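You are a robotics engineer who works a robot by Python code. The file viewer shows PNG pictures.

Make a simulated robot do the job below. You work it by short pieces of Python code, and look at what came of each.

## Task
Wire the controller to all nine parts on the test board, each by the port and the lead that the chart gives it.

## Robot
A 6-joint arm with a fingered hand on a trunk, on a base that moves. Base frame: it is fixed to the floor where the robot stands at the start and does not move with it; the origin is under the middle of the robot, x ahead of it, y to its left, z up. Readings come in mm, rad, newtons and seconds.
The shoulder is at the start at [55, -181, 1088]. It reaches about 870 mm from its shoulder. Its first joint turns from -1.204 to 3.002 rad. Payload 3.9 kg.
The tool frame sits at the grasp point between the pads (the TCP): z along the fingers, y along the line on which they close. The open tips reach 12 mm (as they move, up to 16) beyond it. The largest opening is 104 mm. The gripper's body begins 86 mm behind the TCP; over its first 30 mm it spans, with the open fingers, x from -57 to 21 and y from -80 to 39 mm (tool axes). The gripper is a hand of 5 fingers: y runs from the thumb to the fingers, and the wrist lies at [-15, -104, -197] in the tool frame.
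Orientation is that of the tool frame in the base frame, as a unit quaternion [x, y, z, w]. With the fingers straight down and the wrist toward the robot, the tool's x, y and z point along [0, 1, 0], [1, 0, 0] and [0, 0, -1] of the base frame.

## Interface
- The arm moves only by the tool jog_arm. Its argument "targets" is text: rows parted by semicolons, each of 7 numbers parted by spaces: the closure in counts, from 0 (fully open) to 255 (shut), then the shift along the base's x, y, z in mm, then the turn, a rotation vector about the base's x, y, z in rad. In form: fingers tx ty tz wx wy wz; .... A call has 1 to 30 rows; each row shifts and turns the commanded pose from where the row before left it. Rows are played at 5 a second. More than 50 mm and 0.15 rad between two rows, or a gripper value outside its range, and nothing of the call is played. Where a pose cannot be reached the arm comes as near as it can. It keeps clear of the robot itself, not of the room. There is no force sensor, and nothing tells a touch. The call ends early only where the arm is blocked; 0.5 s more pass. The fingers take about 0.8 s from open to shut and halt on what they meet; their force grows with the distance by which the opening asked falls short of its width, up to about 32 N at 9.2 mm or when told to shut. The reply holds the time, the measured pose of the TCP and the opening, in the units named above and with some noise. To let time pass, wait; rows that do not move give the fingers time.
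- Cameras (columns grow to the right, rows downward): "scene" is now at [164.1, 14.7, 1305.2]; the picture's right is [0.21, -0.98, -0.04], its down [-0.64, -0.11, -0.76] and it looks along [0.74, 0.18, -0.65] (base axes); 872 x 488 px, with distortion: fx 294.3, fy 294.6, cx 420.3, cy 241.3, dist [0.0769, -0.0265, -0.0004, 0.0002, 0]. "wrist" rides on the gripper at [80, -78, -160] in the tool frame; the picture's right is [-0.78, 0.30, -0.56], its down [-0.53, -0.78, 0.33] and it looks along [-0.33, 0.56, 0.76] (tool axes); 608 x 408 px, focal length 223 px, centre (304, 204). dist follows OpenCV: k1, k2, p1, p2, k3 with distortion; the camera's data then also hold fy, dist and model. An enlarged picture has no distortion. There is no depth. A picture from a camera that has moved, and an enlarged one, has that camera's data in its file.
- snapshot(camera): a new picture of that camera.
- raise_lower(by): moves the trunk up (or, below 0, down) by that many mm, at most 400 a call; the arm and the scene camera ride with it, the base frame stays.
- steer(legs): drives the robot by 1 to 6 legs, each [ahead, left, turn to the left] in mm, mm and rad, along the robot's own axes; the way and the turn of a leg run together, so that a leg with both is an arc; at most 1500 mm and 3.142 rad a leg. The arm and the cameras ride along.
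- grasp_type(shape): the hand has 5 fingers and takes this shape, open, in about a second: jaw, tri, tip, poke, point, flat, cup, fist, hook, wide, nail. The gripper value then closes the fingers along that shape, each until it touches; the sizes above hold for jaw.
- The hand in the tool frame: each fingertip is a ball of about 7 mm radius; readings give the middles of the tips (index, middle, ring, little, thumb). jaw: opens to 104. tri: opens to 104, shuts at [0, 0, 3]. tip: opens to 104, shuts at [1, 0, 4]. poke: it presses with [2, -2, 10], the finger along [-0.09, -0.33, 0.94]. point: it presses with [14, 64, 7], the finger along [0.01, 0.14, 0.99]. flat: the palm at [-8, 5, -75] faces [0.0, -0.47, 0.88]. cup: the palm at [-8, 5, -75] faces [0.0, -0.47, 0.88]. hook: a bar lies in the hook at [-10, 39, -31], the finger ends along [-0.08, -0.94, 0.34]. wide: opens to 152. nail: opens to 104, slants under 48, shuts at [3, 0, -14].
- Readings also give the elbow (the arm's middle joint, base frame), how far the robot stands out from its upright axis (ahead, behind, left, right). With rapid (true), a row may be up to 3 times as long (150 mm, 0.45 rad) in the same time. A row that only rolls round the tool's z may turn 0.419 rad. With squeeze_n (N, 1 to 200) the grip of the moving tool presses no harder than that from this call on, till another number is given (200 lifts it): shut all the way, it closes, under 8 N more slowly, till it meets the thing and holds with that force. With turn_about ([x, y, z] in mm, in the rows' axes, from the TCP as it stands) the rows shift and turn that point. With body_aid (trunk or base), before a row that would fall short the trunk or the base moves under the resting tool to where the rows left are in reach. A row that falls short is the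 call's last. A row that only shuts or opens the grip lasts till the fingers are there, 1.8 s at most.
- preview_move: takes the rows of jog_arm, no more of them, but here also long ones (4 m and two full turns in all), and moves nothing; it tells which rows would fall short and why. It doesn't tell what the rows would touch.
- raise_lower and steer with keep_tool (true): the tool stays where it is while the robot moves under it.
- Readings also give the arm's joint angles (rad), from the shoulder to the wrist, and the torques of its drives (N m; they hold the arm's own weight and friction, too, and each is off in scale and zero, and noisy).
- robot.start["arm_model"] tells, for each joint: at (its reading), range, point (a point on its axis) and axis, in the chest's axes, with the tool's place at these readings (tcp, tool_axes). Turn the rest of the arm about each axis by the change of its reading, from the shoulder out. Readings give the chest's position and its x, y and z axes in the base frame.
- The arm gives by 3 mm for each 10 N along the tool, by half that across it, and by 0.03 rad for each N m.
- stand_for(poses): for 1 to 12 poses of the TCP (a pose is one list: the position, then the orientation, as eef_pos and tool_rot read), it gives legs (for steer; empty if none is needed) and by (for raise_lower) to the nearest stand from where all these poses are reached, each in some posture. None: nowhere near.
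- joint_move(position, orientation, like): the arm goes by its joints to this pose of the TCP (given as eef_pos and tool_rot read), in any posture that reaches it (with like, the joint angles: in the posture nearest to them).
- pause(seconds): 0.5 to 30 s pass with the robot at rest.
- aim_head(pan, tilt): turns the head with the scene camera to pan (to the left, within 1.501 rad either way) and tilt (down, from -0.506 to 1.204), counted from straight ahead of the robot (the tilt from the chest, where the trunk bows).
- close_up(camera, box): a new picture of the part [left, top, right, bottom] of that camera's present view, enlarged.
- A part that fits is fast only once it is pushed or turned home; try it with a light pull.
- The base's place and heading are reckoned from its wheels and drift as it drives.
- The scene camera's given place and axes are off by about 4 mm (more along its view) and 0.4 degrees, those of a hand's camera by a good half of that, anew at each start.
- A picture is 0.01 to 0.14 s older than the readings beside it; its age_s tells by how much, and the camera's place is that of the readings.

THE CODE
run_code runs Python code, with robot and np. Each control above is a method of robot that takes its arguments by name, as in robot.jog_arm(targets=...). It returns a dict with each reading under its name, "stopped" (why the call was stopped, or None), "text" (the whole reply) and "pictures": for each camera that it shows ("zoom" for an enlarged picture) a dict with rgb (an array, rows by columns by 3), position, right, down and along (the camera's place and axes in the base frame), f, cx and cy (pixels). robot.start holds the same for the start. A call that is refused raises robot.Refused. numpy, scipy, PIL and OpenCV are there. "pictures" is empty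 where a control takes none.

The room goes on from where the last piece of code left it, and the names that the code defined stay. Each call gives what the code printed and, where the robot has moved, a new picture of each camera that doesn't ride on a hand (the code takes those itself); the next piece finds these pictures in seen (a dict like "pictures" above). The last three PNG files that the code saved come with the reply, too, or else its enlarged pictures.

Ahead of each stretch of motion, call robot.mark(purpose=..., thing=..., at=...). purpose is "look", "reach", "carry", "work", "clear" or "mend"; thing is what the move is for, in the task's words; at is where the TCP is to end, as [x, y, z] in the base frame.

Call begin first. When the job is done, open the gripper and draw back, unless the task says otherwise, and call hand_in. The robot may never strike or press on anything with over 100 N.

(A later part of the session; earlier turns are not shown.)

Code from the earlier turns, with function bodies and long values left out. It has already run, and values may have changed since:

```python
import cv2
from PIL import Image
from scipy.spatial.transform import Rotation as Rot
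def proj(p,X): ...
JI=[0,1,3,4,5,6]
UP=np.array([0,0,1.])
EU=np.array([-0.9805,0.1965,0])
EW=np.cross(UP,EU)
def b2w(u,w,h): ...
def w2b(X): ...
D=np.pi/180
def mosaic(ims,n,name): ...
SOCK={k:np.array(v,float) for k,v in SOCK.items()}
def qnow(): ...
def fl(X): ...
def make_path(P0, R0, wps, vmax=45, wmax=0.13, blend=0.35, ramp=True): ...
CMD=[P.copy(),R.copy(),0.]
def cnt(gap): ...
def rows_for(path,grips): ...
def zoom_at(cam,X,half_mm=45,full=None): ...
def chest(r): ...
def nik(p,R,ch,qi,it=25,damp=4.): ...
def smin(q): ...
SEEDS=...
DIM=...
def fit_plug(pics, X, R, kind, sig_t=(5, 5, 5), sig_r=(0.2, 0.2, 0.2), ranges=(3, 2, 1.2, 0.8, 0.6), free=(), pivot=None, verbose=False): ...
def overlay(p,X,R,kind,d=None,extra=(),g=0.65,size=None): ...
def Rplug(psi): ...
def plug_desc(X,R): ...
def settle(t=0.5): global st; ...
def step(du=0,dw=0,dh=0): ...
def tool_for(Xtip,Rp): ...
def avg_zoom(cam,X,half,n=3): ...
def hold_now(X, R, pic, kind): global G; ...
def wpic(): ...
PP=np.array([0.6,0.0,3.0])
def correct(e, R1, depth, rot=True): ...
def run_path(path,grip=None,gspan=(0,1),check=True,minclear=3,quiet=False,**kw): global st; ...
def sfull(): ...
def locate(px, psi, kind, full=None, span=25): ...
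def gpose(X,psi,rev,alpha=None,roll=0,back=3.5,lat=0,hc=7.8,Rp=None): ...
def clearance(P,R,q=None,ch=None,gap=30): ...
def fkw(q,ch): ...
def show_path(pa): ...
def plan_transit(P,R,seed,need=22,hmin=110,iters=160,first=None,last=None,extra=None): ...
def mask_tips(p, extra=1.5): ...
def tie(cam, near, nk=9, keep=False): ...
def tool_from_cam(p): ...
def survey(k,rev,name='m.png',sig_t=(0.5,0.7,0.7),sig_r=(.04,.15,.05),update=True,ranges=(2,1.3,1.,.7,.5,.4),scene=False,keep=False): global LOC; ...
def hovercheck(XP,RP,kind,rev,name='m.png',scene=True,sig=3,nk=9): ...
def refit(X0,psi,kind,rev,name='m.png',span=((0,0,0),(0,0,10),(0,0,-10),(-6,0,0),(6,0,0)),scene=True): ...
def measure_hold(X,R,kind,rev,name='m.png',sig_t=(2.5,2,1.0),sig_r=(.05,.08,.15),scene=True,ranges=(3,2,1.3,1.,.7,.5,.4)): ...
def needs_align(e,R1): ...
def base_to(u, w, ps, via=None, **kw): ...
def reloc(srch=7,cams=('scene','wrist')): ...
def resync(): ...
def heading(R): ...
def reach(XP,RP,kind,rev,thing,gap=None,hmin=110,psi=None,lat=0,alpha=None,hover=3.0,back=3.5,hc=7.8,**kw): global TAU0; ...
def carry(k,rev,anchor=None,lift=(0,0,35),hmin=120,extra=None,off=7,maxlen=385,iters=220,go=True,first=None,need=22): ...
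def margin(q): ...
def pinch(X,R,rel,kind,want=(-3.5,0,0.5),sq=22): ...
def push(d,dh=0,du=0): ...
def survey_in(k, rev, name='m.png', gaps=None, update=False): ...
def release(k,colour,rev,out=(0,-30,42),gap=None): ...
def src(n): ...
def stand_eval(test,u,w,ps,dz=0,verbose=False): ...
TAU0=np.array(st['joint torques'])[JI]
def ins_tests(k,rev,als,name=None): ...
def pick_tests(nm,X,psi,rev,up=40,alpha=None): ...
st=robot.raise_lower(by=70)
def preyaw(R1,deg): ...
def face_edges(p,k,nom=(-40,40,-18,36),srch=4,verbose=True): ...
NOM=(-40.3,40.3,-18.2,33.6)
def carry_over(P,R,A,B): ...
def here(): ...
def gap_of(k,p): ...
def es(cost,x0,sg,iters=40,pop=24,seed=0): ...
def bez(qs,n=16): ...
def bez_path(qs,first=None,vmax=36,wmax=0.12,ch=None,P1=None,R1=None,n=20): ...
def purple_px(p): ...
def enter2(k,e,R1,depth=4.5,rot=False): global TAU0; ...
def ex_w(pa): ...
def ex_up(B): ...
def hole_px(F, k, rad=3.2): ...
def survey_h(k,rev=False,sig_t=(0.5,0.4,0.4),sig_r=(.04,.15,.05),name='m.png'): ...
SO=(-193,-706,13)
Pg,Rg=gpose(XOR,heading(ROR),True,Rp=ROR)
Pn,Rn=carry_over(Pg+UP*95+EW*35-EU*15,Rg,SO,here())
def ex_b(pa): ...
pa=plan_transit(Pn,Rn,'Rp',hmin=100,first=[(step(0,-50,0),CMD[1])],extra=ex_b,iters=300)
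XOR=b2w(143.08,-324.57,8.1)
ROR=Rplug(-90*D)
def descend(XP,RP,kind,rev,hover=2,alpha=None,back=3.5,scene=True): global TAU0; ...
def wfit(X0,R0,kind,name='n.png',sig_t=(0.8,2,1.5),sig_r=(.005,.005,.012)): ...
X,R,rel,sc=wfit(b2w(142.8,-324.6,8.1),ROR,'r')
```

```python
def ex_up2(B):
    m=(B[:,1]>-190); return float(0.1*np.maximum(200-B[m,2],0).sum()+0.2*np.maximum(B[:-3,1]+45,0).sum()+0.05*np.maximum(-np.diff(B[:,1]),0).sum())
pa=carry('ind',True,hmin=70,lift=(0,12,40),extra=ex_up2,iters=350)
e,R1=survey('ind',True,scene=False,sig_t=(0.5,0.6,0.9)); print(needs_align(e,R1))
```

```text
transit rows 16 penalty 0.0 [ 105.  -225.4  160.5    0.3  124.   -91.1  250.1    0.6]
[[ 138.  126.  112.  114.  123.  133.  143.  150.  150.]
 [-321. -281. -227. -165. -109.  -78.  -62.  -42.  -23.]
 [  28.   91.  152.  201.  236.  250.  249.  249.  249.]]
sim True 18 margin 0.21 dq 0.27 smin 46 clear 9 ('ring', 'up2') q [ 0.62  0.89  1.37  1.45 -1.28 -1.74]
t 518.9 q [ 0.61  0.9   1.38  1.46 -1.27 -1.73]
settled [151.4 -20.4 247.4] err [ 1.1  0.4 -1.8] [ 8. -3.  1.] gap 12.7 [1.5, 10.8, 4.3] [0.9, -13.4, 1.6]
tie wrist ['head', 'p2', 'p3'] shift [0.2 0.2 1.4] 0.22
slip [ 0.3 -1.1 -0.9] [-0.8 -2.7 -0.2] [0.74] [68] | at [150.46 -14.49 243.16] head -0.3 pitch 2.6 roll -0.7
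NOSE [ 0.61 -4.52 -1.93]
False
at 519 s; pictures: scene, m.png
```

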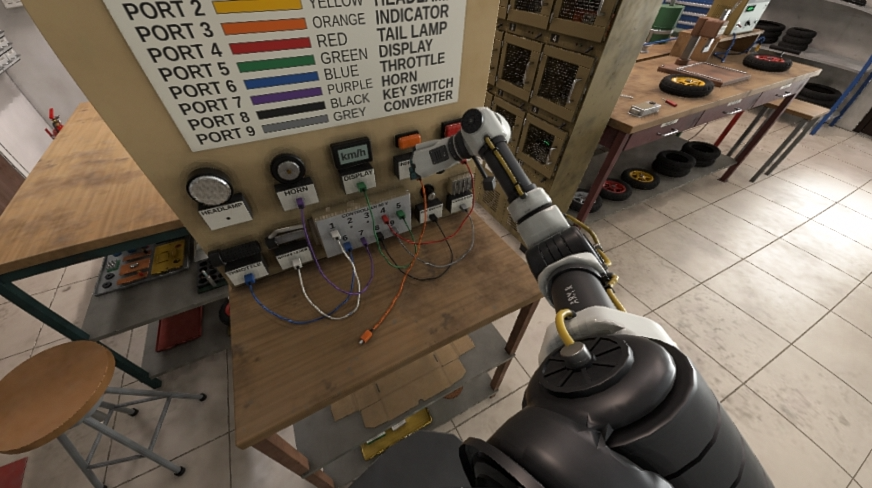

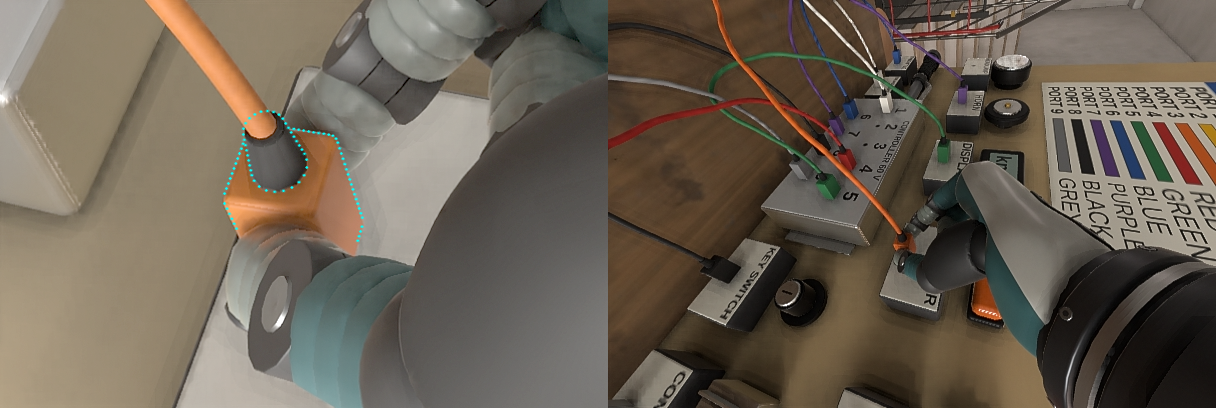

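```python
def survey_f(k,rev=True,sig_t=(0.5,0.5,0.6),name='m.png'):
    c=b2w(*SOCK[k]); tw=tie('wrist',c,10); Fb=tw(avg_zoom('wrist',c,55,3)); ed=face_edges(Fb,k,NOM,3)
    du=np.nanmean([ed[0][0]+39.7 if ed[0][1]>=5 else np.nan,ed[1][0]-40.9 if ed[1][1]>=4 else np.nan]); dh=ed[2][0]+19.25
    e,R1=survey(k,rev,sig_t=sig_t,name=name); print('face shift',round(du,2),round(dh,2)); return e-np.array([du,0,dh]),R1
e,R1=survey_f('ind'); print(e.round(2))
```

```text
tie wrist ['head', 'p2', 'p3'] shift [0.2 0.2 1.4] 0.22
ind [(-40.61, 9), (40.6, 8), (-19.39, 18), (33.62, 5)]
tie wrist ['head', 'p2', 'p3'] shift [0.2 0.2 1.4] 0.22
slip [ 0.1 -0.1  0.1] [-0.7 -0.5 -0.7] [0.74] [69] | at [150.57 -14.41 243.3 ] head -0.9 pitch 3.0 roll -1.4
NOSE [ 0.97 -4.45 -1.6 ]
face shift -0.6 -0.14
[ 1.58 -4.45 -1.46]
at 519 s; pictures: m.png
```

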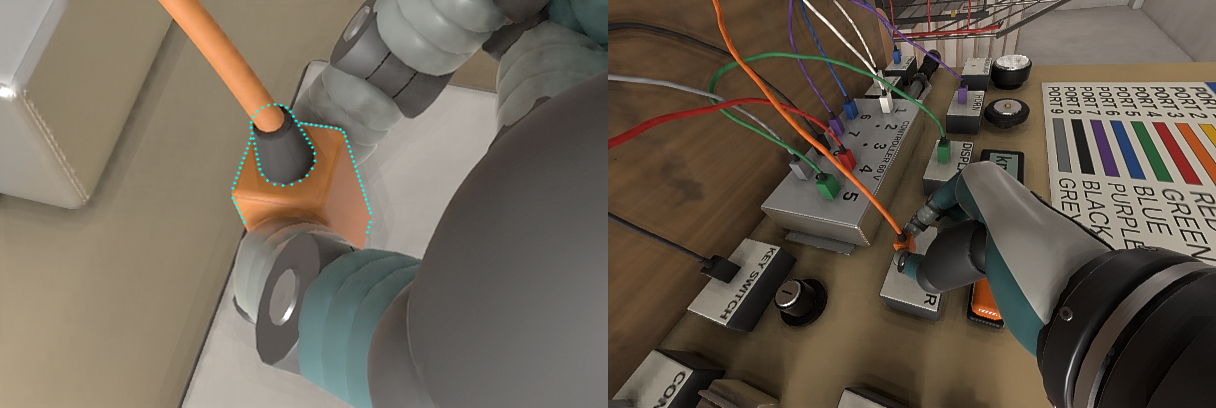

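```python
robot.mark(purpose='work',thing='orange plug into the indicator',at=fl(step(0,13,2)))
e=np.array([1.3,-4.5,-1.55]); enter2('ind',e,R1,rot=True)
e,R1=survey_in('ind',True)
```

```text
settled [149.2 -13.  251. ] err [-0.3 -1.4 -1.2] [ 6. -2.  3.] gap 11.3 [1.6, 10.0, 3.2] [0.9, -12.0, 2.3]
force [-1.8  3.2  1.2]
tie wrist ['head', 'p2', 'p3'] shift [0.8 0.4 0.5] 0.19
tried [(6.0, 0.96), (6.9, 0.96), (7.9, 0.96), (11.3, 0.41)] slip [-2.2 -0.7  0.2] at [150.31  -8.88 247.23] head -0.2 pitch -1.6 roll -2.3 NOSE [0.44 1.11 0.55] of 9.0
at 522 s; pictures: scene, m.png
```

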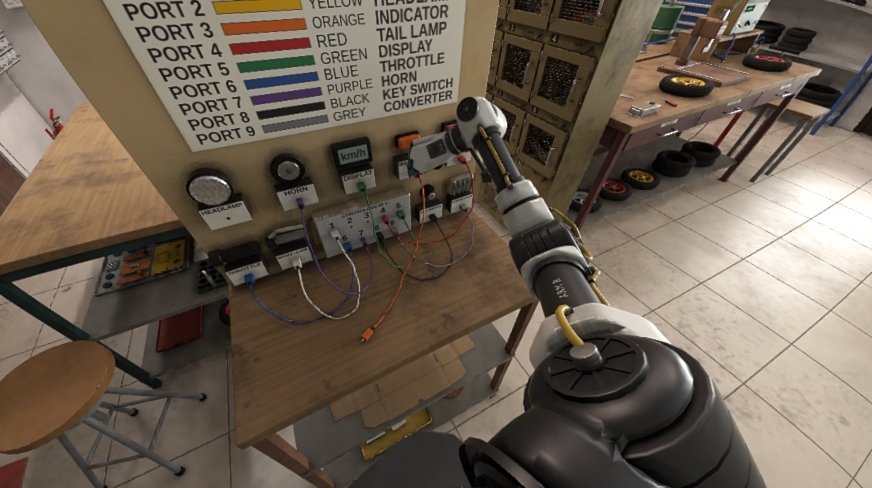

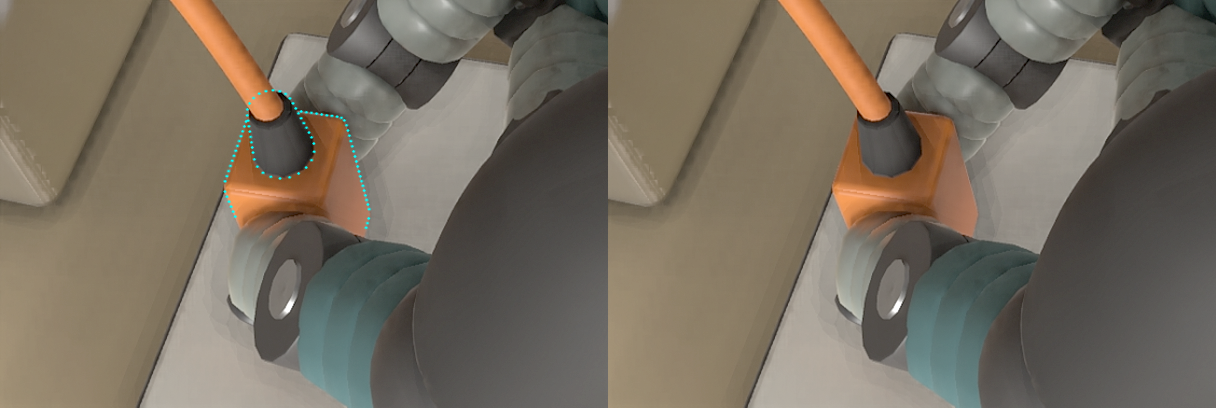

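```python
F=push(14.5,-1.3,0.3)
e1,R1=survey_in('ind',True,gaps=[0,1.5,4])
```

```text
settled [150.6  -3.3 250.2] err [ 0.8 -6.2 -0.7] [ 9. -4.  5.] gap 11.7 [1.7, 9.9, 2.9] [2.3, -11.1, 2.5]
force [-1.6 17.4 -0.1]
tie wrist ['head', 'p2', 'p3'] shift [0.1 0.9 0.6] 0.14
tried [(0.6, 0.95), (1.1, 0.96), (2.0, 0.97)] slip [-4.9 -0.8 -0. ] at [151.18  -3.01 247.18] head 0.6 pitch -0.4 roll -2.3 NOSE [0.98 6.99 0.96] of 9.0
at 524 s; pictures: scene, m.png
```

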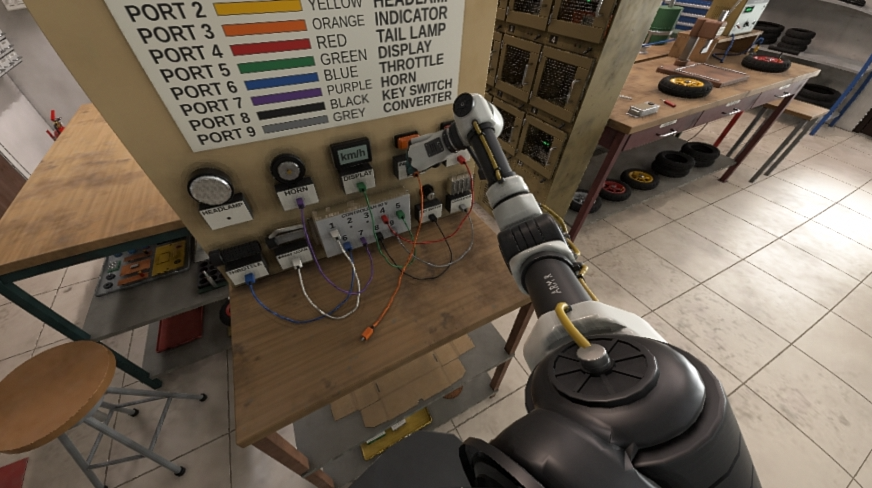

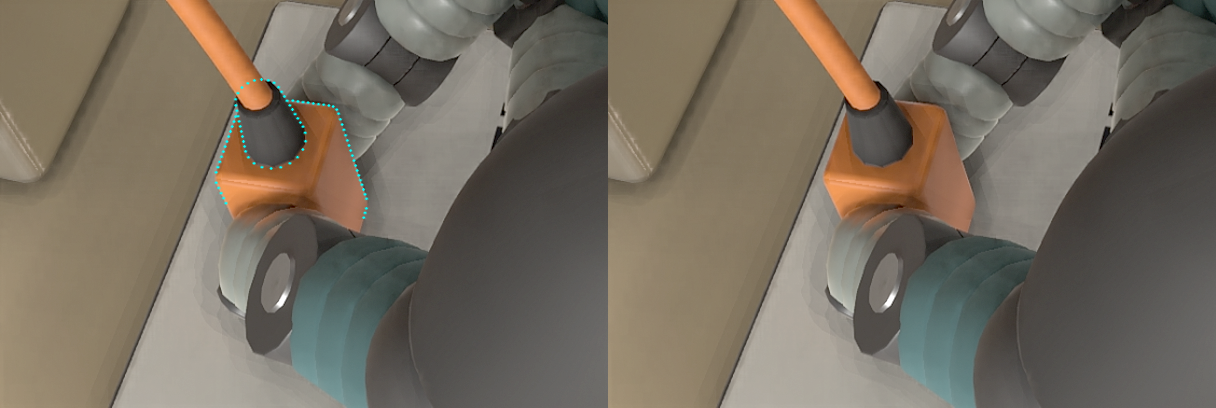

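```python
F=push(-12.0,0.4,0.2)
c=b2w(*SOCK['ind']); tw=tie('wrist',c,10); im0=gap_of('ind',tw(mask_tips(avg_zoom('wrist',c-EW*12,26,3))))
if F[1]<0.5:
    release('ind','orange',True,out=(-10,-55,35))
    tw=tie('wrist',c,10); im1=gap_of('ind',tw(mask_tips(avg_zoom('wrist',c-EW*12,26,3))))
    full=sfull(); XOL,ROL,im2=locate((367,334),125,'r',full); mosaic([im0,im1,im2],3,'m.png')
    stand_eval({**pick_tests('orL',XOL,heading(ROL),False),**ins_tests('p3',False,(40,30))},*here(),0,True)
```

```text
settled [149.7  -6.2 250.1] err [-0.3  2.9 -1.2] [ 1. -3.  2.] gap 11.9 [2.2, 10.6, 3.4] [0.2, -12.1, 2.2]
force [-2.4 -2.9  0.6]
tie wrist ['head', 'p2', 'p3'] shift [-0.5  0.4  0.9] 0.12
SEAT ind   gap 0.18 at [150.12  -1.17 245.8 ] head 1.1 pitch 0.7 roll -1.1 [0.72]
settled [140.7 -62.6 284.9] err [ 0.7  1.5 -1.4] [ 2. -1. -0.] gap 23.4 [-0.4, 19.2, 4.2] [-0.1, -20.5, 3.2]
tie wrist ['head', 'p2', 'p3'] shift [0. 0. 1.] 0.22
SEAT ind   gap 0.13 at [150.35  -1.12 245.81] head 0.9 pitch 1.0 roll -2.5 [0.73]
located at [-107.49 -256.39    8.1 ] head 120.5 pitch -0.0 roll 0.0 0.91
{'orL': 0.39, 'orLup': 0.43, 'p3/40': 0.28, 'p3-45': 0.16, 'p3/30': 0.35}
at 530 s; pictures: scene, m.png
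```

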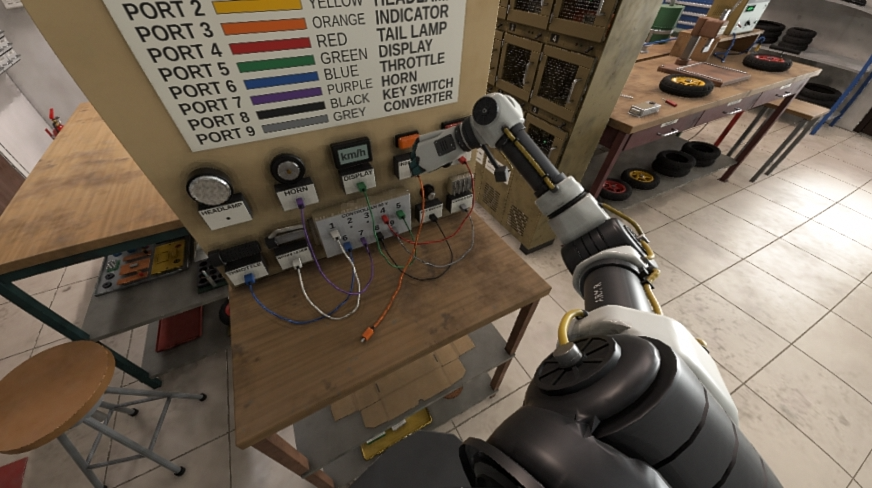

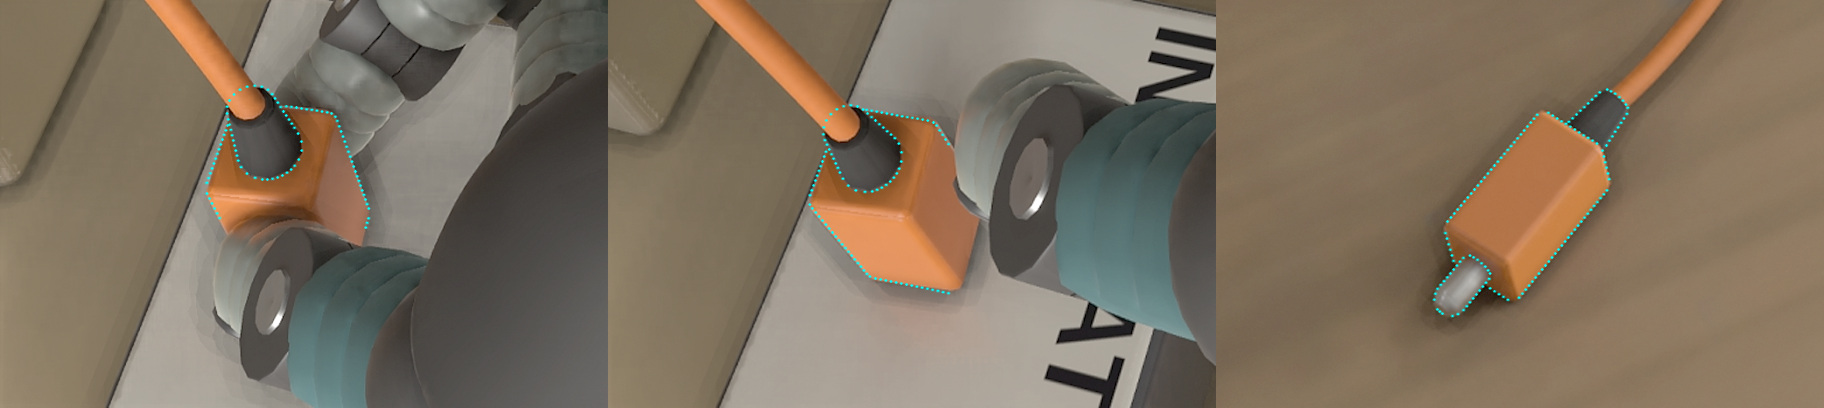

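```python
def ex_b(pa):
    B=np.array([w2b(p) for p,_ in pa]); m=(B[:,2]<265); return float(0.1*np.maximum(B[m,1]+190,0).sum())
X,R,rel=reach(XOL,ROL,'r',False,'orange lead, left plug',gap=DIM['r']['W']+14,hmin=110,hover=2,back=4.5,first=[(step(-15,-60,0),CMD[1])],extra=ex_b,iters=400)
```

```text
transit rows 21 penalty 11.2 [  62.2  -25.3  288.6    0.1  -76.8 -304.7  249.1    0.9]
ok True n 21 dq 0.34 margin 0.1 (13.631563213415326, 'ring', 'table') smin 20 j2max 1.45
[[ 136.  106.   61.   25.   -9.  -42.  -67.  -84.  -93. -100. -102.]
 [ -81.  -94.  -49. -100. -169. -233. -272. -284. -272. -255. -253.]
 [ 286.  287.  286.  278.  268.  256.  228.  184.  124.   62.   22.]
 [ 218.  202.  177.  125.   68.   14.  -21.  -35.  -32.  -27.  -26.]
 [-248. -252. -186. -228. -280. -319. -335. -332. -316. -301. -299.]
 [ 345.  350.  362.  386.  409.  422.  407.  367.  304.  237.  196.]]
Traceback (most recent call last):
  File "code256", line 3, in <module>
    X,R,rel=reach(XOL,ROL,'r',False,'orange lead, left plug',gap=DIM['r']['W']+14,hmin=110,hover=2,back=4.5,first=[(step(-15,-60,0),CMD[1])],extra=ex_b,iters=400)
            ~~~~~^^^^^^^^^^^^^^^^^^^^^^^^^^^^^^^^^^^^^^^^^^^^^^^^^^^^^^^^^^^^^^^^^^^^^^^^^^^^^^^^^^^^^^^^^^^^^^^^^^^^^^^^^^^^^^^^^^^^^^^^^^^^^^^^^^^^^^^^^^^^^^^^^
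  File "code86", line 11, in reach
    pa=plan_transit(Pg+UP*42,Rg,'Rp' if rev else 'Np',hmin=hmin,last=[(Pg+UP*(hover+9),Rg)],**kw)
  File "code62", line 43, in plan_transit
    if best[1]>3: show_path(best[2]); raise RuntimeError('no good transit')
                                      ^^^^^^^^^^^^^^^^^^^^^^^^^^^^^^^^^^^^^
RuntimeError: no good transit
at 530 s; pictures: none, as the robot has not moved
```

```python
def plan_bez(Pg,Rg,seed,first=None,extra=None,need=25,iters=35,j2=1.15,ch=None,qg=None,qstart=None):
    ch=ch or chest(st); qa=qnow() if qstart is None else qstart
    if first: qa=nik(first[-1][0],first[-1][1],ch,qa,40)[0]
    qg,e_=nik(Pg,Rg,ch,np.array(SEEDS[seed]) if qg is None else qg,80); assert e_<0.5 and margin(qg)>0.03,(qg,e_)
    ca=clearance(*fkw(qa,ch),qa,ch)[0][0]; cb=clearance(Pg,Rg,qg,ch)[0][0]; n=12
    def cost(x,pen_only=False):
        Q=bez([qa,x[:6],x[6:],qg],n); F=[fkw(q,ch) for q in Q]; B=np.array([w2b(f[0]) for f in F]); c=0
        for i in range(1,n):
            q=Q[i]; c+=15*max(0,0.1-margin(q))+15*max(0,q[1]-max(j2,qa[1]))+0.1*max(0,40-smin(q))+15*max(0,q[4]+0.3)
            c+=0.1*max(0,min(need,ca+5*i,cb+5*(n-i))-clearance(F[i][0],F[i][1],q,ch)[0][0])
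        if extra: c+=extra(B)
        if pen_only: return c
        return 3*c+np.linalg.norm(np.diff(B,axis=0),axis=1).sum()/50+0.6*np.abs(np.diff(Q,axis=0)).sum()
    c,x=es(cost,np.r_[qa*2/3+qg/3,qa/3+qg*2/3],np.tile([.12,.12,.15,.2,.15,.2],2),iters=iters,pop=24)
    print('bez cost',round(c,1),'penalty',round(cost(x,True),2),qa.round(2),qg.round(2))
    return bez_path([qa,x[:6],x[6:],qg],first=first,ch=ch,P1=Pg,R1=Rg,n=16)
Pg,Rg=gpose(XOL,heading(ROL),False,back=4.5,Rp=ROL)
def ex_c(B):
    lim=np.interp(B[:,2],[60,200,270],[-235,-185,-60]); return float(0.03*np.maximum(B[:-1,1]-lim[:-1],0).sum())
wps=plan_bez(Pg+UP*45,Rg,'Np',extra=ex_c)
pa=make_path(CMD[0],CMD[1],wps+[(Pg+UP*11,Rg)],vmax=44,wmax=0.135)+[(Pg+UP*5,Rg),(Pg+UP*2,Rg)]; show_path(pa)
```

```text
bez cost 10.0 penalty 0.0 [ 0.49  1.07  1.59  1.59 -1.25 -1.56] [ 0.01  0.5   1.92  1.2  -1.25  0.1 ]
ok True n 19 dq 0.14 margin 0.51 (4.631563213415324, 'ring', 'table') smin 51 j2max 1.07
[[ 136.  120.   99.   75.   46.    7.  -42.  -96. -102. -102.]
 [ -67.  -83. -104. -129. -160. -195. -230. -251. -253. -253.]
 [ 284.  273.  261.  245.  222.  184.  125.   62.   22.   13.]
 [ 216.  191.  162.  132.  100.   64.   24.  -21.  -26.  -26.]
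 [-234. -244. -254. -261. -268. -276. -287. -298. -299. -299.]
 [ 347.  357.  369.  377.  374.  352.  300.  236.  196.  187.]]
at 530 s; pictures: none, as the robot has not moved
```

```python
robot.mark(purpose='reach',thing='orange lead, left plug',at=fl(Pg))
run_path(pa,grip=cnt(DIM['r']['W']+14),gspan=(0,0.6)); settle(); TAU0=np.array(st['joint torques'])[JI]
X,R,rel=hovercheck(XOL,ROL,'r',False)
```

```text
sim True 19 margin 0.51 dq 0.14 smin 51 clear 5 ('ring', 'table') q [ 0.01  0.44  1.8   1.18 -1.22 -0.02]
t 533.8 q [ 0.01  0.45  1.79  1.19 -1.22 -0.02]
settled [-101.3 -252.3   12.8] err [ 0.3  0.6 -0.3] [ 2. -1.  1.] gap 25.4 [0.0, 20.0, 4.3] [1.4, -21.7, 3.0]
tie wrist [] shift [0. 0. 0.] None
tie scene ['head', 'p2', 'p3'] shift [ 0.  -0.1  0.2] 0.11
at [-107.44 -256.92    8.82] head 120.3 pitch -0.0 roll 0.2 [0.39, 0.9] tips [[-3.6, -21.1, 0.9], [-3.4, 20.6, 2.9]] pinch [-4.  -1.1  2.3] true-cmd [-1.   0.2 -0. ]
at 534 s; pictures: scene, m.png
```

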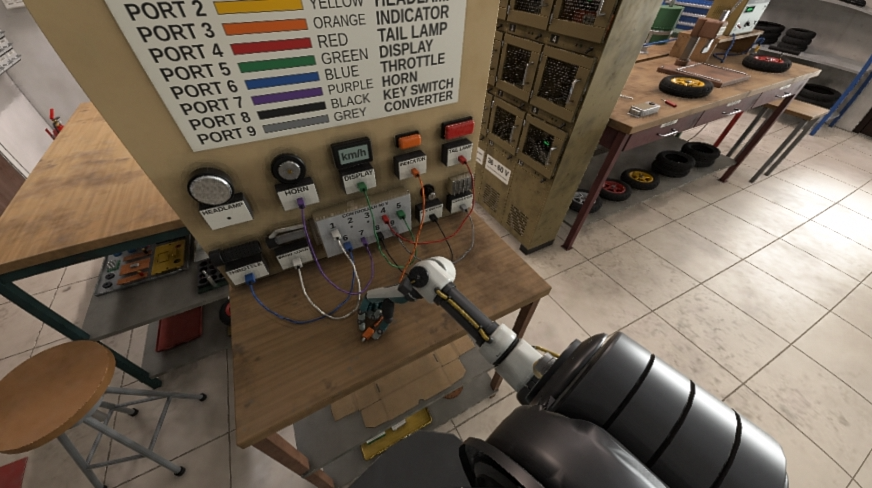

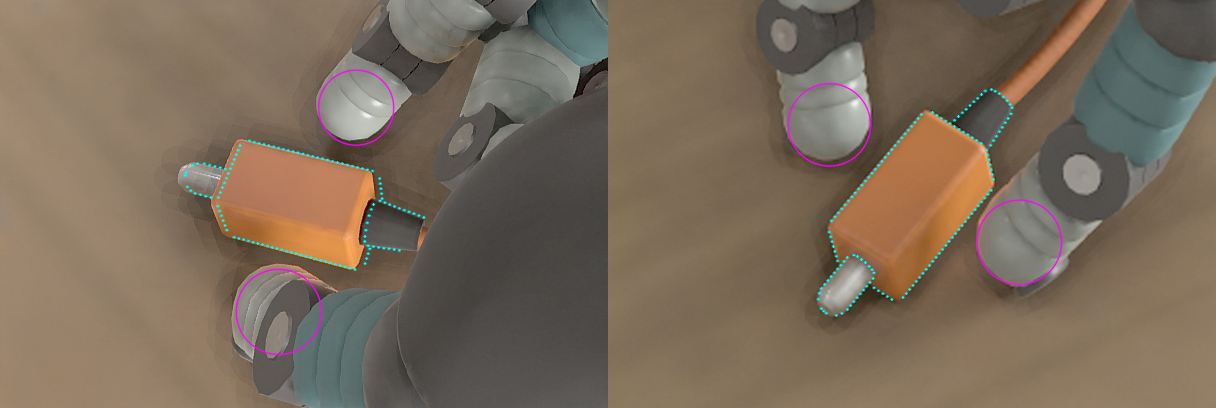

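```python
rel=np.array([-5.2,-1.0,2.9]); pinch(X,R,rel,'r',want=(-4.3,0,-0.7),sq=24)
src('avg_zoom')
def hold_free(X0,R0,kind,sig=3.0,sig_r=(.03,.012,.1),n=3):
    F=mask_tips(avg_zoom('wrist',X0,30,n)); P_,R_=tool_from_cam(F); v=(X0-F['position']); v/=np.linalg.norm(v); out=[]
    for dv in(-2.5,0,2.5):
        X1,R1,inf=fit_plug([F],X0+v*dv,R0,kind,sig_t=(sig,sig,sig),sig_r=sig_r,ranges=(2.5,1.5,1,.7,.5,.4,.3))
        tips=np.array([R1.T@(P_+R_@np.array(t)-X1) for t in (st['fingertips'][0],st['fingertips'][4])])
        print(dv,plug_desc(X1,R1),inf['inl'],'tips mid',tips.mean(0).round(1)); out.append((X1,R1))
    return F,out
F,out=hold_free(X,R,'r'); Image.fromarray(overlay(F,*out[1],'r')).save('m.png')
```

```text
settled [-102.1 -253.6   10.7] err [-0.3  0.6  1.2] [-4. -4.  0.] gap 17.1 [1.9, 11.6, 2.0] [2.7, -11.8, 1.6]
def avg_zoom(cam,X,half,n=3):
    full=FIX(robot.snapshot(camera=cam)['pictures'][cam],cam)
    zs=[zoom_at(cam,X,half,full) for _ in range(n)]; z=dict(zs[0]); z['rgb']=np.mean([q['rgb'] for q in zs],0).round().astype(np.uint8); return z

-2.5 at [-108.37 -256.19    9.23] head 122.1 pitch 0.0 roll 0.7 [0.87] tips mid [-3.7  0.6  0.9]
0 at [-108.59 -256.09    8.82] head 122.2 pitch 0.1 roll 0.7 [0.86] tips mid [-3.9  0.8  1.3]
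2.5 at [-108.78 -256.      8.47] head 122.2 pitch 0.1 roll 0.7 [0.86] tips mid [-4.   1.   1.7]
at 537 s; pictures: scene, m.png
```

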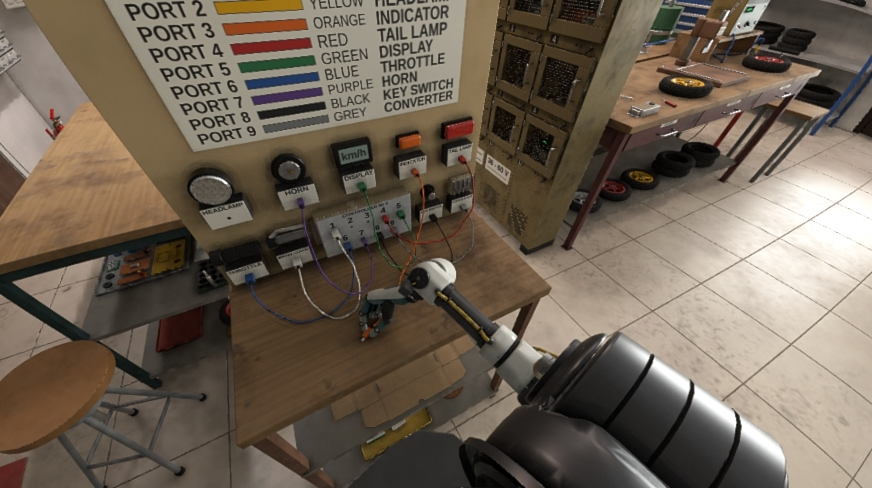

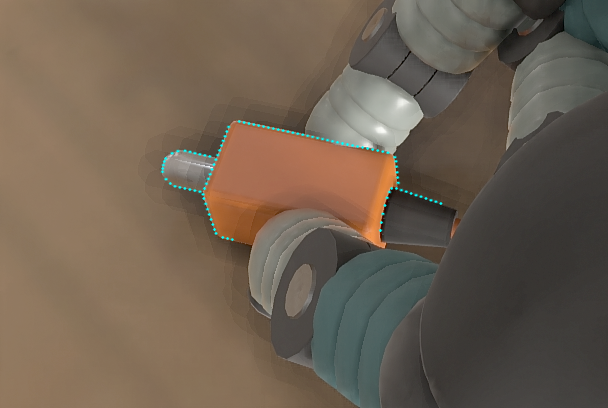

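```python
hold_now(*out[2],F,'r')
Pt,Rt=tool_for(b2w(*SOCK['p3'])-EW*6.5,Rplug(-2.0*D)); Pv=Pt-EW*115-EU*42+UP*12
def ex_d(B):
    lim=np.interp(B[:,2],[40,135],[-240,-140]); return float(0.03*np.maximum(B[:-1,1]-lim[:-1],0).sum()+0.03*np.maximum(B[:,0]+35,0).sum())
wps=plan_bez(Pv,Rt,'Ni',first=[(step(3,0,35),CMD[1])],extra=ex_d)+[(Pt-EW*45-EU*32+UP*4,Rt),(Pt-EW*16-EU*3,Rt),(Pt-EW*7,Rt)]
pa=make_path(CMD[0],CMD[1],wps,vmax=36,wmax=0.135)+[(Pt-EW*2.5,Rt),(Pt,Rt)]; show_path(pa)
```

```text
Traceback (most recent call last):
  File "code260", line 5, in <module>
    wps=plan_bez(Pv,Rt,'Ni',first=[(step(3,0,35),CMD[1])],extra=ex_d)+[(Pt-EW*45-EU*32+UP*4,Rt),(Pt-EW*16-EU*3,Rt),(Pt-EW*7,Rt)]
        ~~~~~~~~^^^^^^^^^^^^^^^^^^^^^^^^^^^^^^^^^^^^^^^^^^^^^^^^^^^^^
  File "code257", line 4, in plan_bez
    qg,e_=nik(Pg,Rg,ch,np.array(SEEDS[seed]) if qg is None else qg,80); assert e_<0.5 and margin(qg)>0.03,(qg,e_)
                                                                               ^^^^^^^^^^^^^^^^^^^^^^^^^^
AssertionError: (array([ 0.284, -0.291,  1.654, -1.114, -1.476,  1.958]), np.float64(0.004663601293807245))
at 537 s; pictures: none, as the robot has not moved
```

```python
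ch=chest(st)
for yaw in(0,20,40):
    Ry=Rot.from_rotvec(UP*yaw*D).as_matrix()@Rt; print('yaw',yaw)
    for w in(-40,-80,-120,-160,-200): print(w,[round(float(margin(nik(b2w(u,w,140),Ry,ch,np.array([0.3,0,1.6,-0.9,-1.4,1.9]),60)[0])),2) for u in(-60,-40,-20,0,20)])
full=sfull(); z=zoom_at('scene',b2w(0,-90,125),130,full); im=np.ascontiguousarray(z['rgb'])
for h in(60,130,190):
    for u in(-20,0,20): uv=proj(z,b2w(u,-90,h)); cv2.circle(im,(int(uv[0]),int(uv[1])),3,(0,255,255),-1)
Image.fromarray(im).save('m.png')
```

```text
yaw 0
-40 [0.15, 0.18, 0.21, 0.24, 0.28]
-80 [0.04, 0.07, 0.11, 0.15, 0.19]
-120 [-0.07, -0.03, 0.01, 0.06, 0.1]
-160 [-0.2, -0.15, -0.1, -0.05, 0.01]
-200 [-0.34, -0.28, -0.22, -0.16, -0.1]
yaw 20
-40 [0.13, 0.17, 0.21, 0.26, 0.3]
-80 [0.03, 0.08, 0.13, 0.18, 0.23]
-120 [-0.07, -0.02, 0.04, 0.09, 0.15]
-160 [-0.2, -0.14, -0.07, -0.0, 0.07]
-200 [-0.31, -0.24, -0.16, -0.07, 0.02]
yaw 40
-40 [0.21, 0.26, 0.31, 0.36, 0.42]
-80 [0.13, 0.18, 0.24, 0.3, 0.36]
-120 [0.03, 0.1, 0.17, 0.24, 0.31]
-160 [-0.07, 0.02, 0.11, 0.2, 0.3]
-200 [-0.14, -0.04, 0.06, 0.18, 0.3]
at 537 s; pictures: m.png
```

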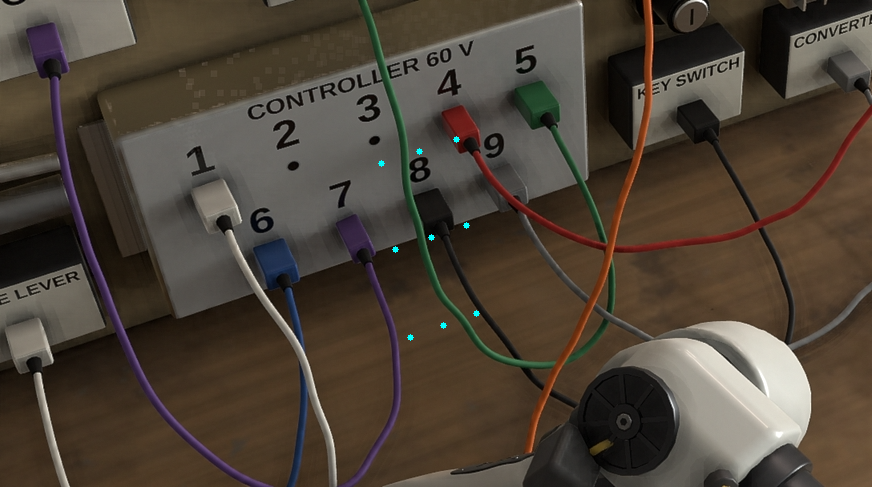

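```python
def yawed(R_,deg): return Rot.from_rotvec(UP*deg*D).as_matrix()@R_
Pv=b2w(-33,-82,138); Rv=yawed(Rt,22)
def ex_d(B):
    lim=np.interp(B[:,2],[40,130],[-240,-120]); return float(0.03*np.maximum(B[:-2,1]-lim[:-2],0).sum()+0.05*np.maximum(B[:,0]+32,0).sum())
wps=plan_bez(Pv,Rv,'Ni',first=[(step(3,0,35),CMD[1])],extra=ex_d,iters=45)+[(Pt-EW*22-EU*13+UP*2,yawed(Rt,6)),(Pt-EW*7,Rt)]
pa=make_path(CMD[0],CMD[1],wps,vmax=34,wmax=0.13)+[(Pt-EW*2.5,Rt),(Pt,Rt)]; show_path(pa)
print(robot.preview_move(targets='; '.join(rows_for(pa[:30],[255]*len(pa[:30]))[0]))['text'][:100])
```

```text
bez cost 7.4 penalty 0.0 [ 0.01  0.5   1.88  1.21 -1.23  0.07] [ 0.33 -0.09  1.64 -0.71 -1.28  1.67]
ok True n 23 dq 0.14 margin 0.1 (11.851460688032937, 'itip', 'pl_p4') smin 79 j2max 0.49
[[-101.  -94.  -88.  -83.  -74.  -61.  -46.  -34.  -32.  -16.   -2.   -2.]
 [-254. -246. -228. -207. -186. -164. -140. -113.  -81.  -59.  -42.  -35.]
 [  22.   46.   55.   72.   92.  110.  122.  130.  137.  133.  131.  131.]
 [ -25.  -35.  -54.  -67.  -72.  -72.  -71.  -78.  -96.  -94.  -85.  -85.]
 [-300. -287. -268. -256. -245. -232. -212. -183. -145. -105.  -78.  -71.]
 [ 196.  227.  243.  261.  278.  292.  302.  307.  310.  306.  304.  304.]]
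every row is in reach
fingertips at the last pose, as now bent (base frame): [[873.0, 215.0, 1008.0]
at 537 s; pictures: scene
```

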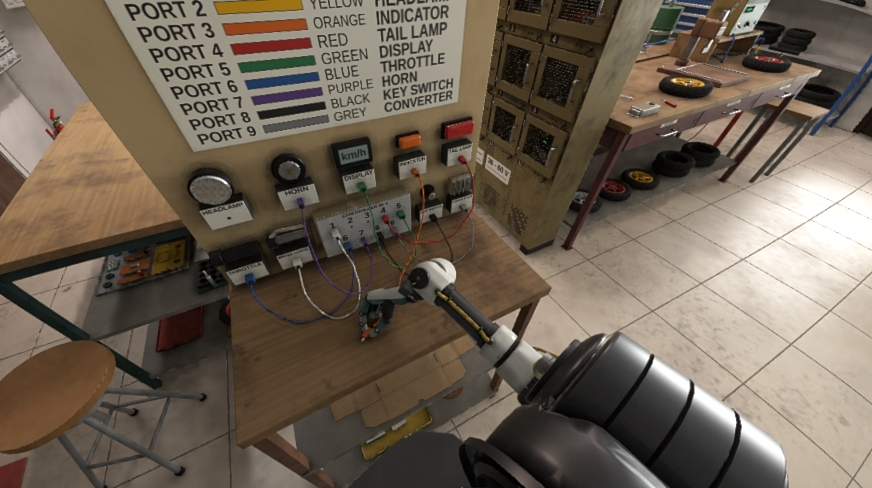

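```python
robot.mark(purpose='carry',thing='orange plug to port P3',at=fl(Pt)); run_path(pa); settle()
Image.fromarray(wpic()['rgb']).save('n.png')
e,R1=survey('p3',False,sig_t=(1.5,1.5,2.0))
```

```text
sim True 23 margin 0.1 dq 0.14 smin 79 clear 12 ('itip', 'pl_p4') q [ 0.57 -0.06  1.21 -0.9  -1.4   2.11]
t 541.6 q [ 0.56 -0.06  1.22 -0.9  -1.4   2.11]
settled [ -3.7 -34.4 129.2] err [-1.7  0.9 -1.5] [-1.  1.  1.] gap 14.4 [0.9, 12.4, 3.3] [0.7, -12.2, 1.7]
tie wrist ['p2'] shift [ 1.1 -0.5  0.1] 0.05
slip [ 0.1  0.3 -1.6] [ 1.  -0.6 -0.2] [0.78] [85] | at [ -2.09 -26.68 124.62] head -2.0 pitch 0.5 roll 1.1
NOSE [-1.34 -4.74 -4.35]
at 542 s; pictures: scene, n.png, m.png
```

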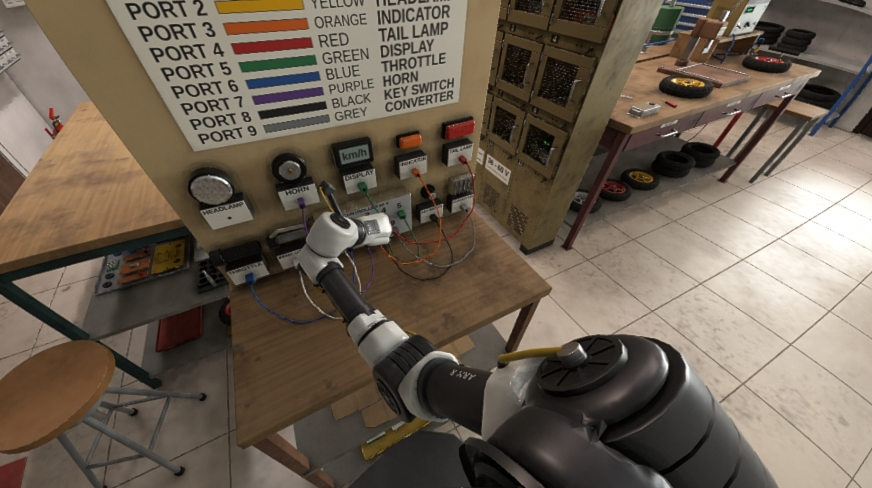

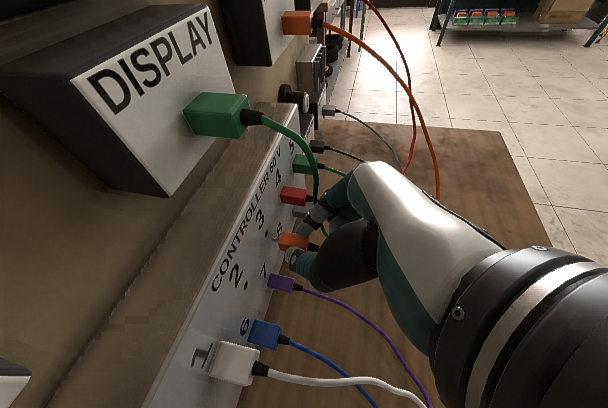

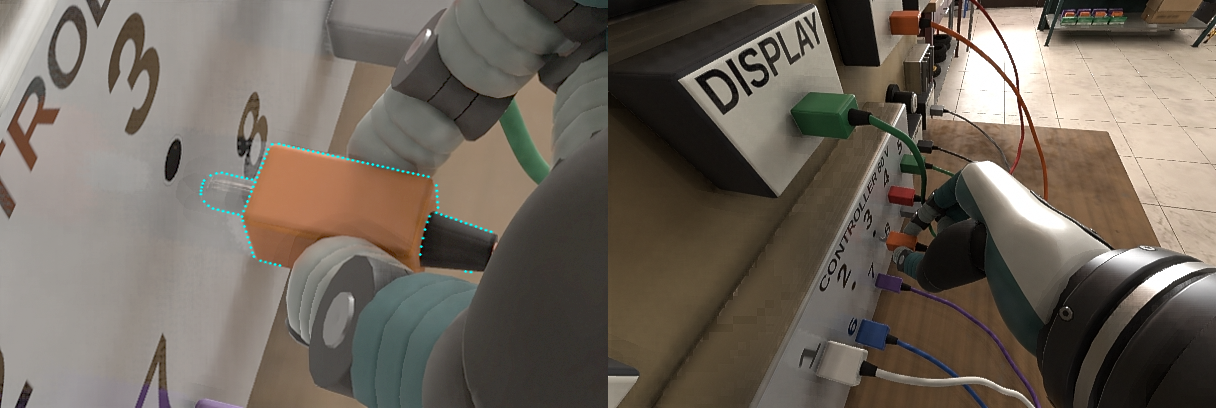

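```python
e,R1=survey_h('p3',sig_t=(2,2,2.5))
Pa,Ra=correct(e,preyaw(R1,3.0),-3.5); run_path(make_path(CMD[0],CMD[1],[(Pa,Ra)],vmax=5,wmax=0.06),check=False,quiet=True); settle()
ee=[survey_h('p3',sig_t=(2,2,2.5))[0] for _ in range(2)]; e,R1=survey_h('p3',sig_t=(2,2,2.5)); print(np.round(ee+[e],2))
```

```text
hole 0.3 [-1.19  1.01] slip [ 0.2 -0.3 -0.6] [0.77] at [ -1.83 -27.01 124.48] head -1.9 pitch 0.6 roll 1.8 NOSE [-1.11 -5.07 -4.43]
settled [ -3.2 -31.4 134.5] err [-1.8  2.2 -1. ] [1. 2. 2.] gap 14.4 [0.9, 12.4, 3.3] [0.7, -12.2, 1.7]
hole 0.3 [-0.95 -0.21] slip [-0.1  0.1  0.1] [0.79] at [ -1.42 -25.   130.  ] head -3.2 pitch -0.6 roll 2.0 NOSE [-0.18 -3.08  0.61]
hole 0.3 [-0.95  0.01] slip [ 0.  -0.  -0.1] [0.79] at [ -1.23 -24.93 130.01] head -3.2 pitch -0.5 roll 2.4 NOSE [-0.02 -3.01  0.68]
hole 0.3 [-0.95 -0.1 ] slip [ 0. -0.  0.] [0.79] at [ -1.28 -24.94 129.96] head -3.1 pitch -0.4 roll 2.5 NOSE [-0.08 -3.03  0.66]
[[-0.18 -3.08  0.61]
 [-0.02 -3.01  0.68]
 [-0.08 -3.03  0.66]]
at 544 s; pictures: scene, m.png
```

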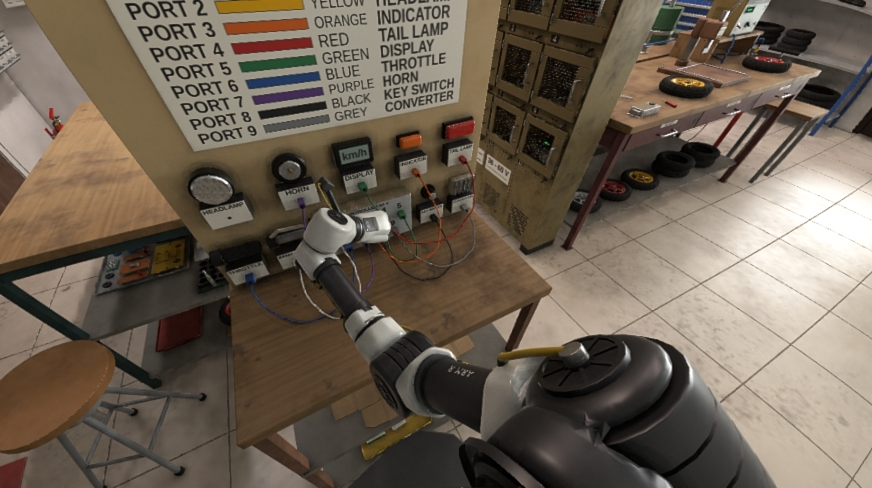

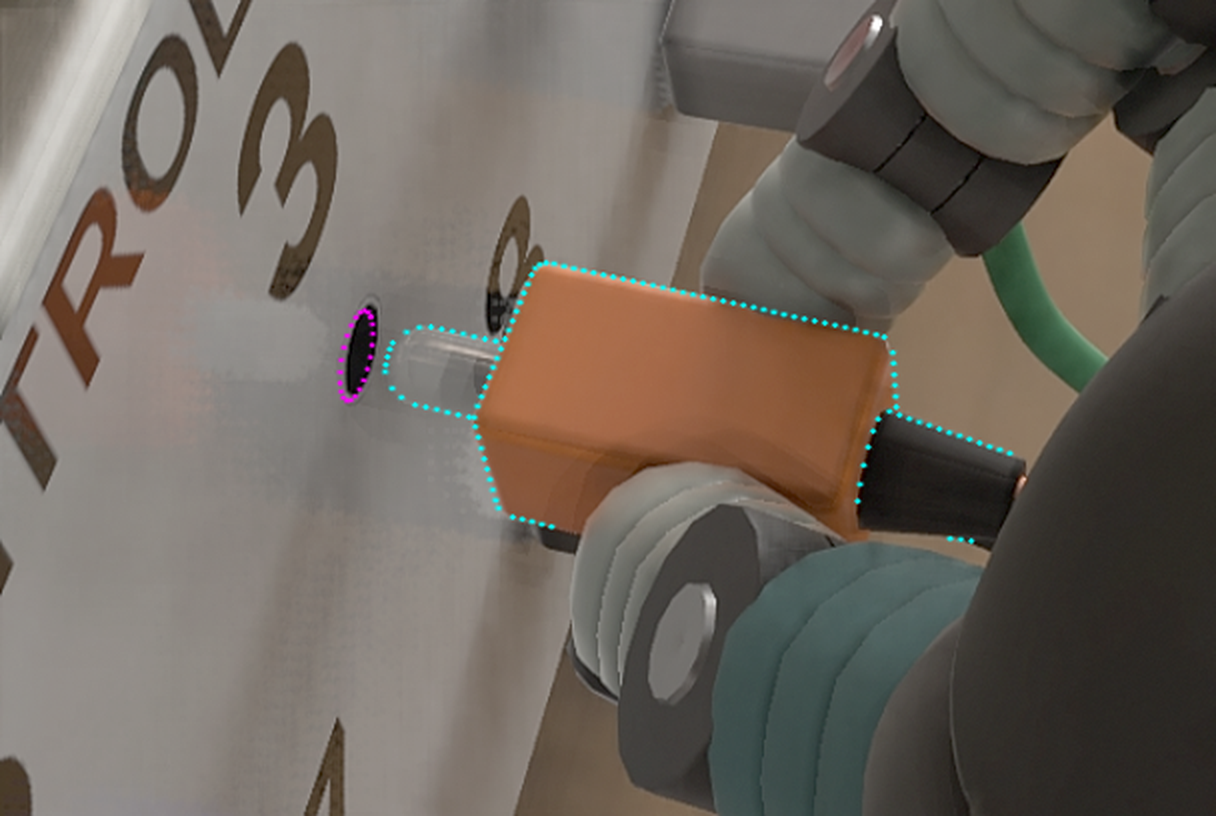

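```python
robot.mark(purpose='work',thing='orange plug into port P3',at=fl(step(0,12,0)))
enter2('p3',np.array([-0.05,-3.0,0.3]),R1)
e,R1=survey_in('p3',False)
```

```text
settled [ -3.2 -26.4 135. ] err [-1.8 -0.2 -0.2] [ 2. -0.  1.] gap 10.6 [1.2, 12.2, 3.6] [-0.6, -9.3, 1.5]
force [-0.8  1.1 -1. ]
tie wrist ['p2'] shift [0.3 0.2 0.1] 0.02
tried [(3.2, 0.39), (6.5, 0.9), (6.6, 0.9), (11.3, 0.28)] slip [-1.4 -0.5 -0.2] at [ -1.18 -19.48 129.26] head -3.0 pitch 0.4 roll 0.9 NOSE [-0.02  2.44  0.27] of 9.0
at 546 s; pictures: scene, m.png
```

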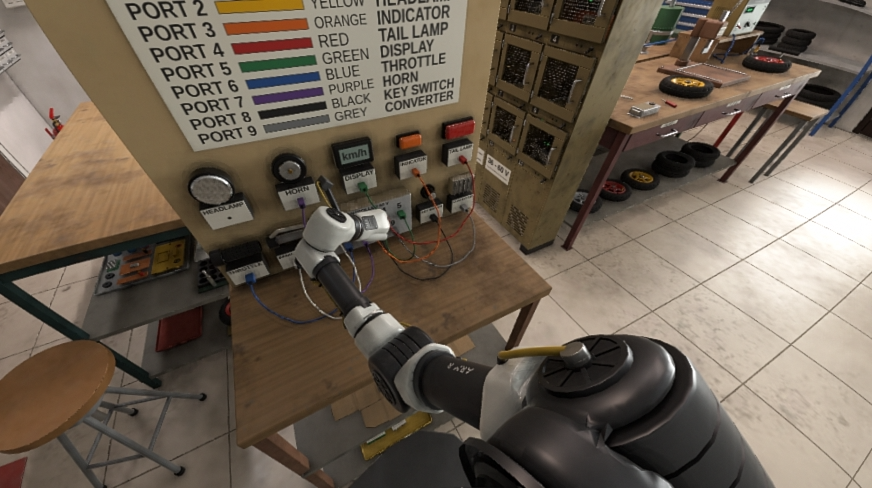

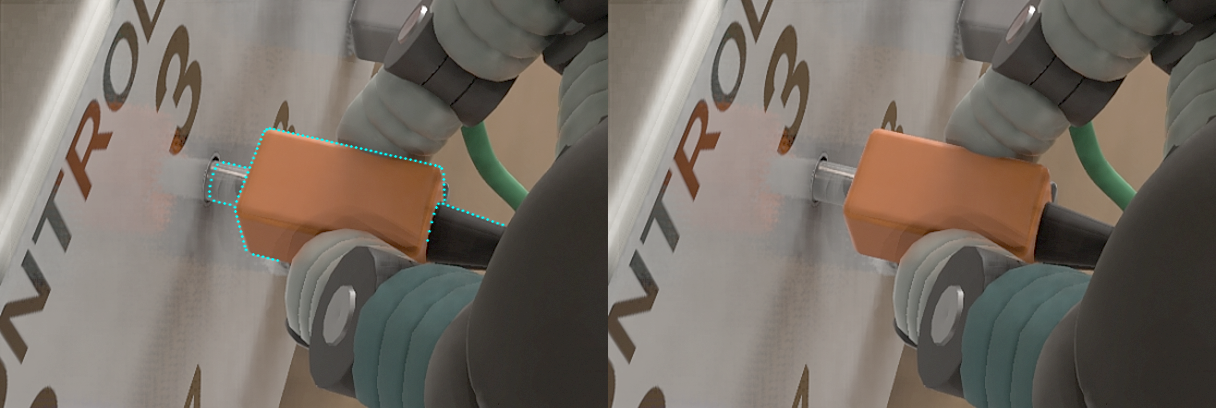

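```python
F=push(14.5,-2.0,-0.5)
e1,R1=survey_in('p3',False,gaps=[0,2,4.5])
```

```text
settled [ -1.4 -16.3 134.9] err [ 0.5 -4.7  1.7] [ 3.  4. -5.] gap 9.9 [1.2, 12.2, 3.6] [-4.2, -9.9, 2.3]
force [-2.8 12.7 -3.5]
tie wrist ['p2'] shift [ 1.  -0.7  0.1] 0.05
tried [(0.5, 0.64), (0.6, 0.64), (2.5, 0.4)] slip [-4.2 -0.9 -0.1] at [  0.08 -13.52 129.89] head 1.2 pitch -0.8 roll 0.9 NOSE [-0.4   8.43  0.46] of 9.0
at 548 s; pictures: scene, m.png
```

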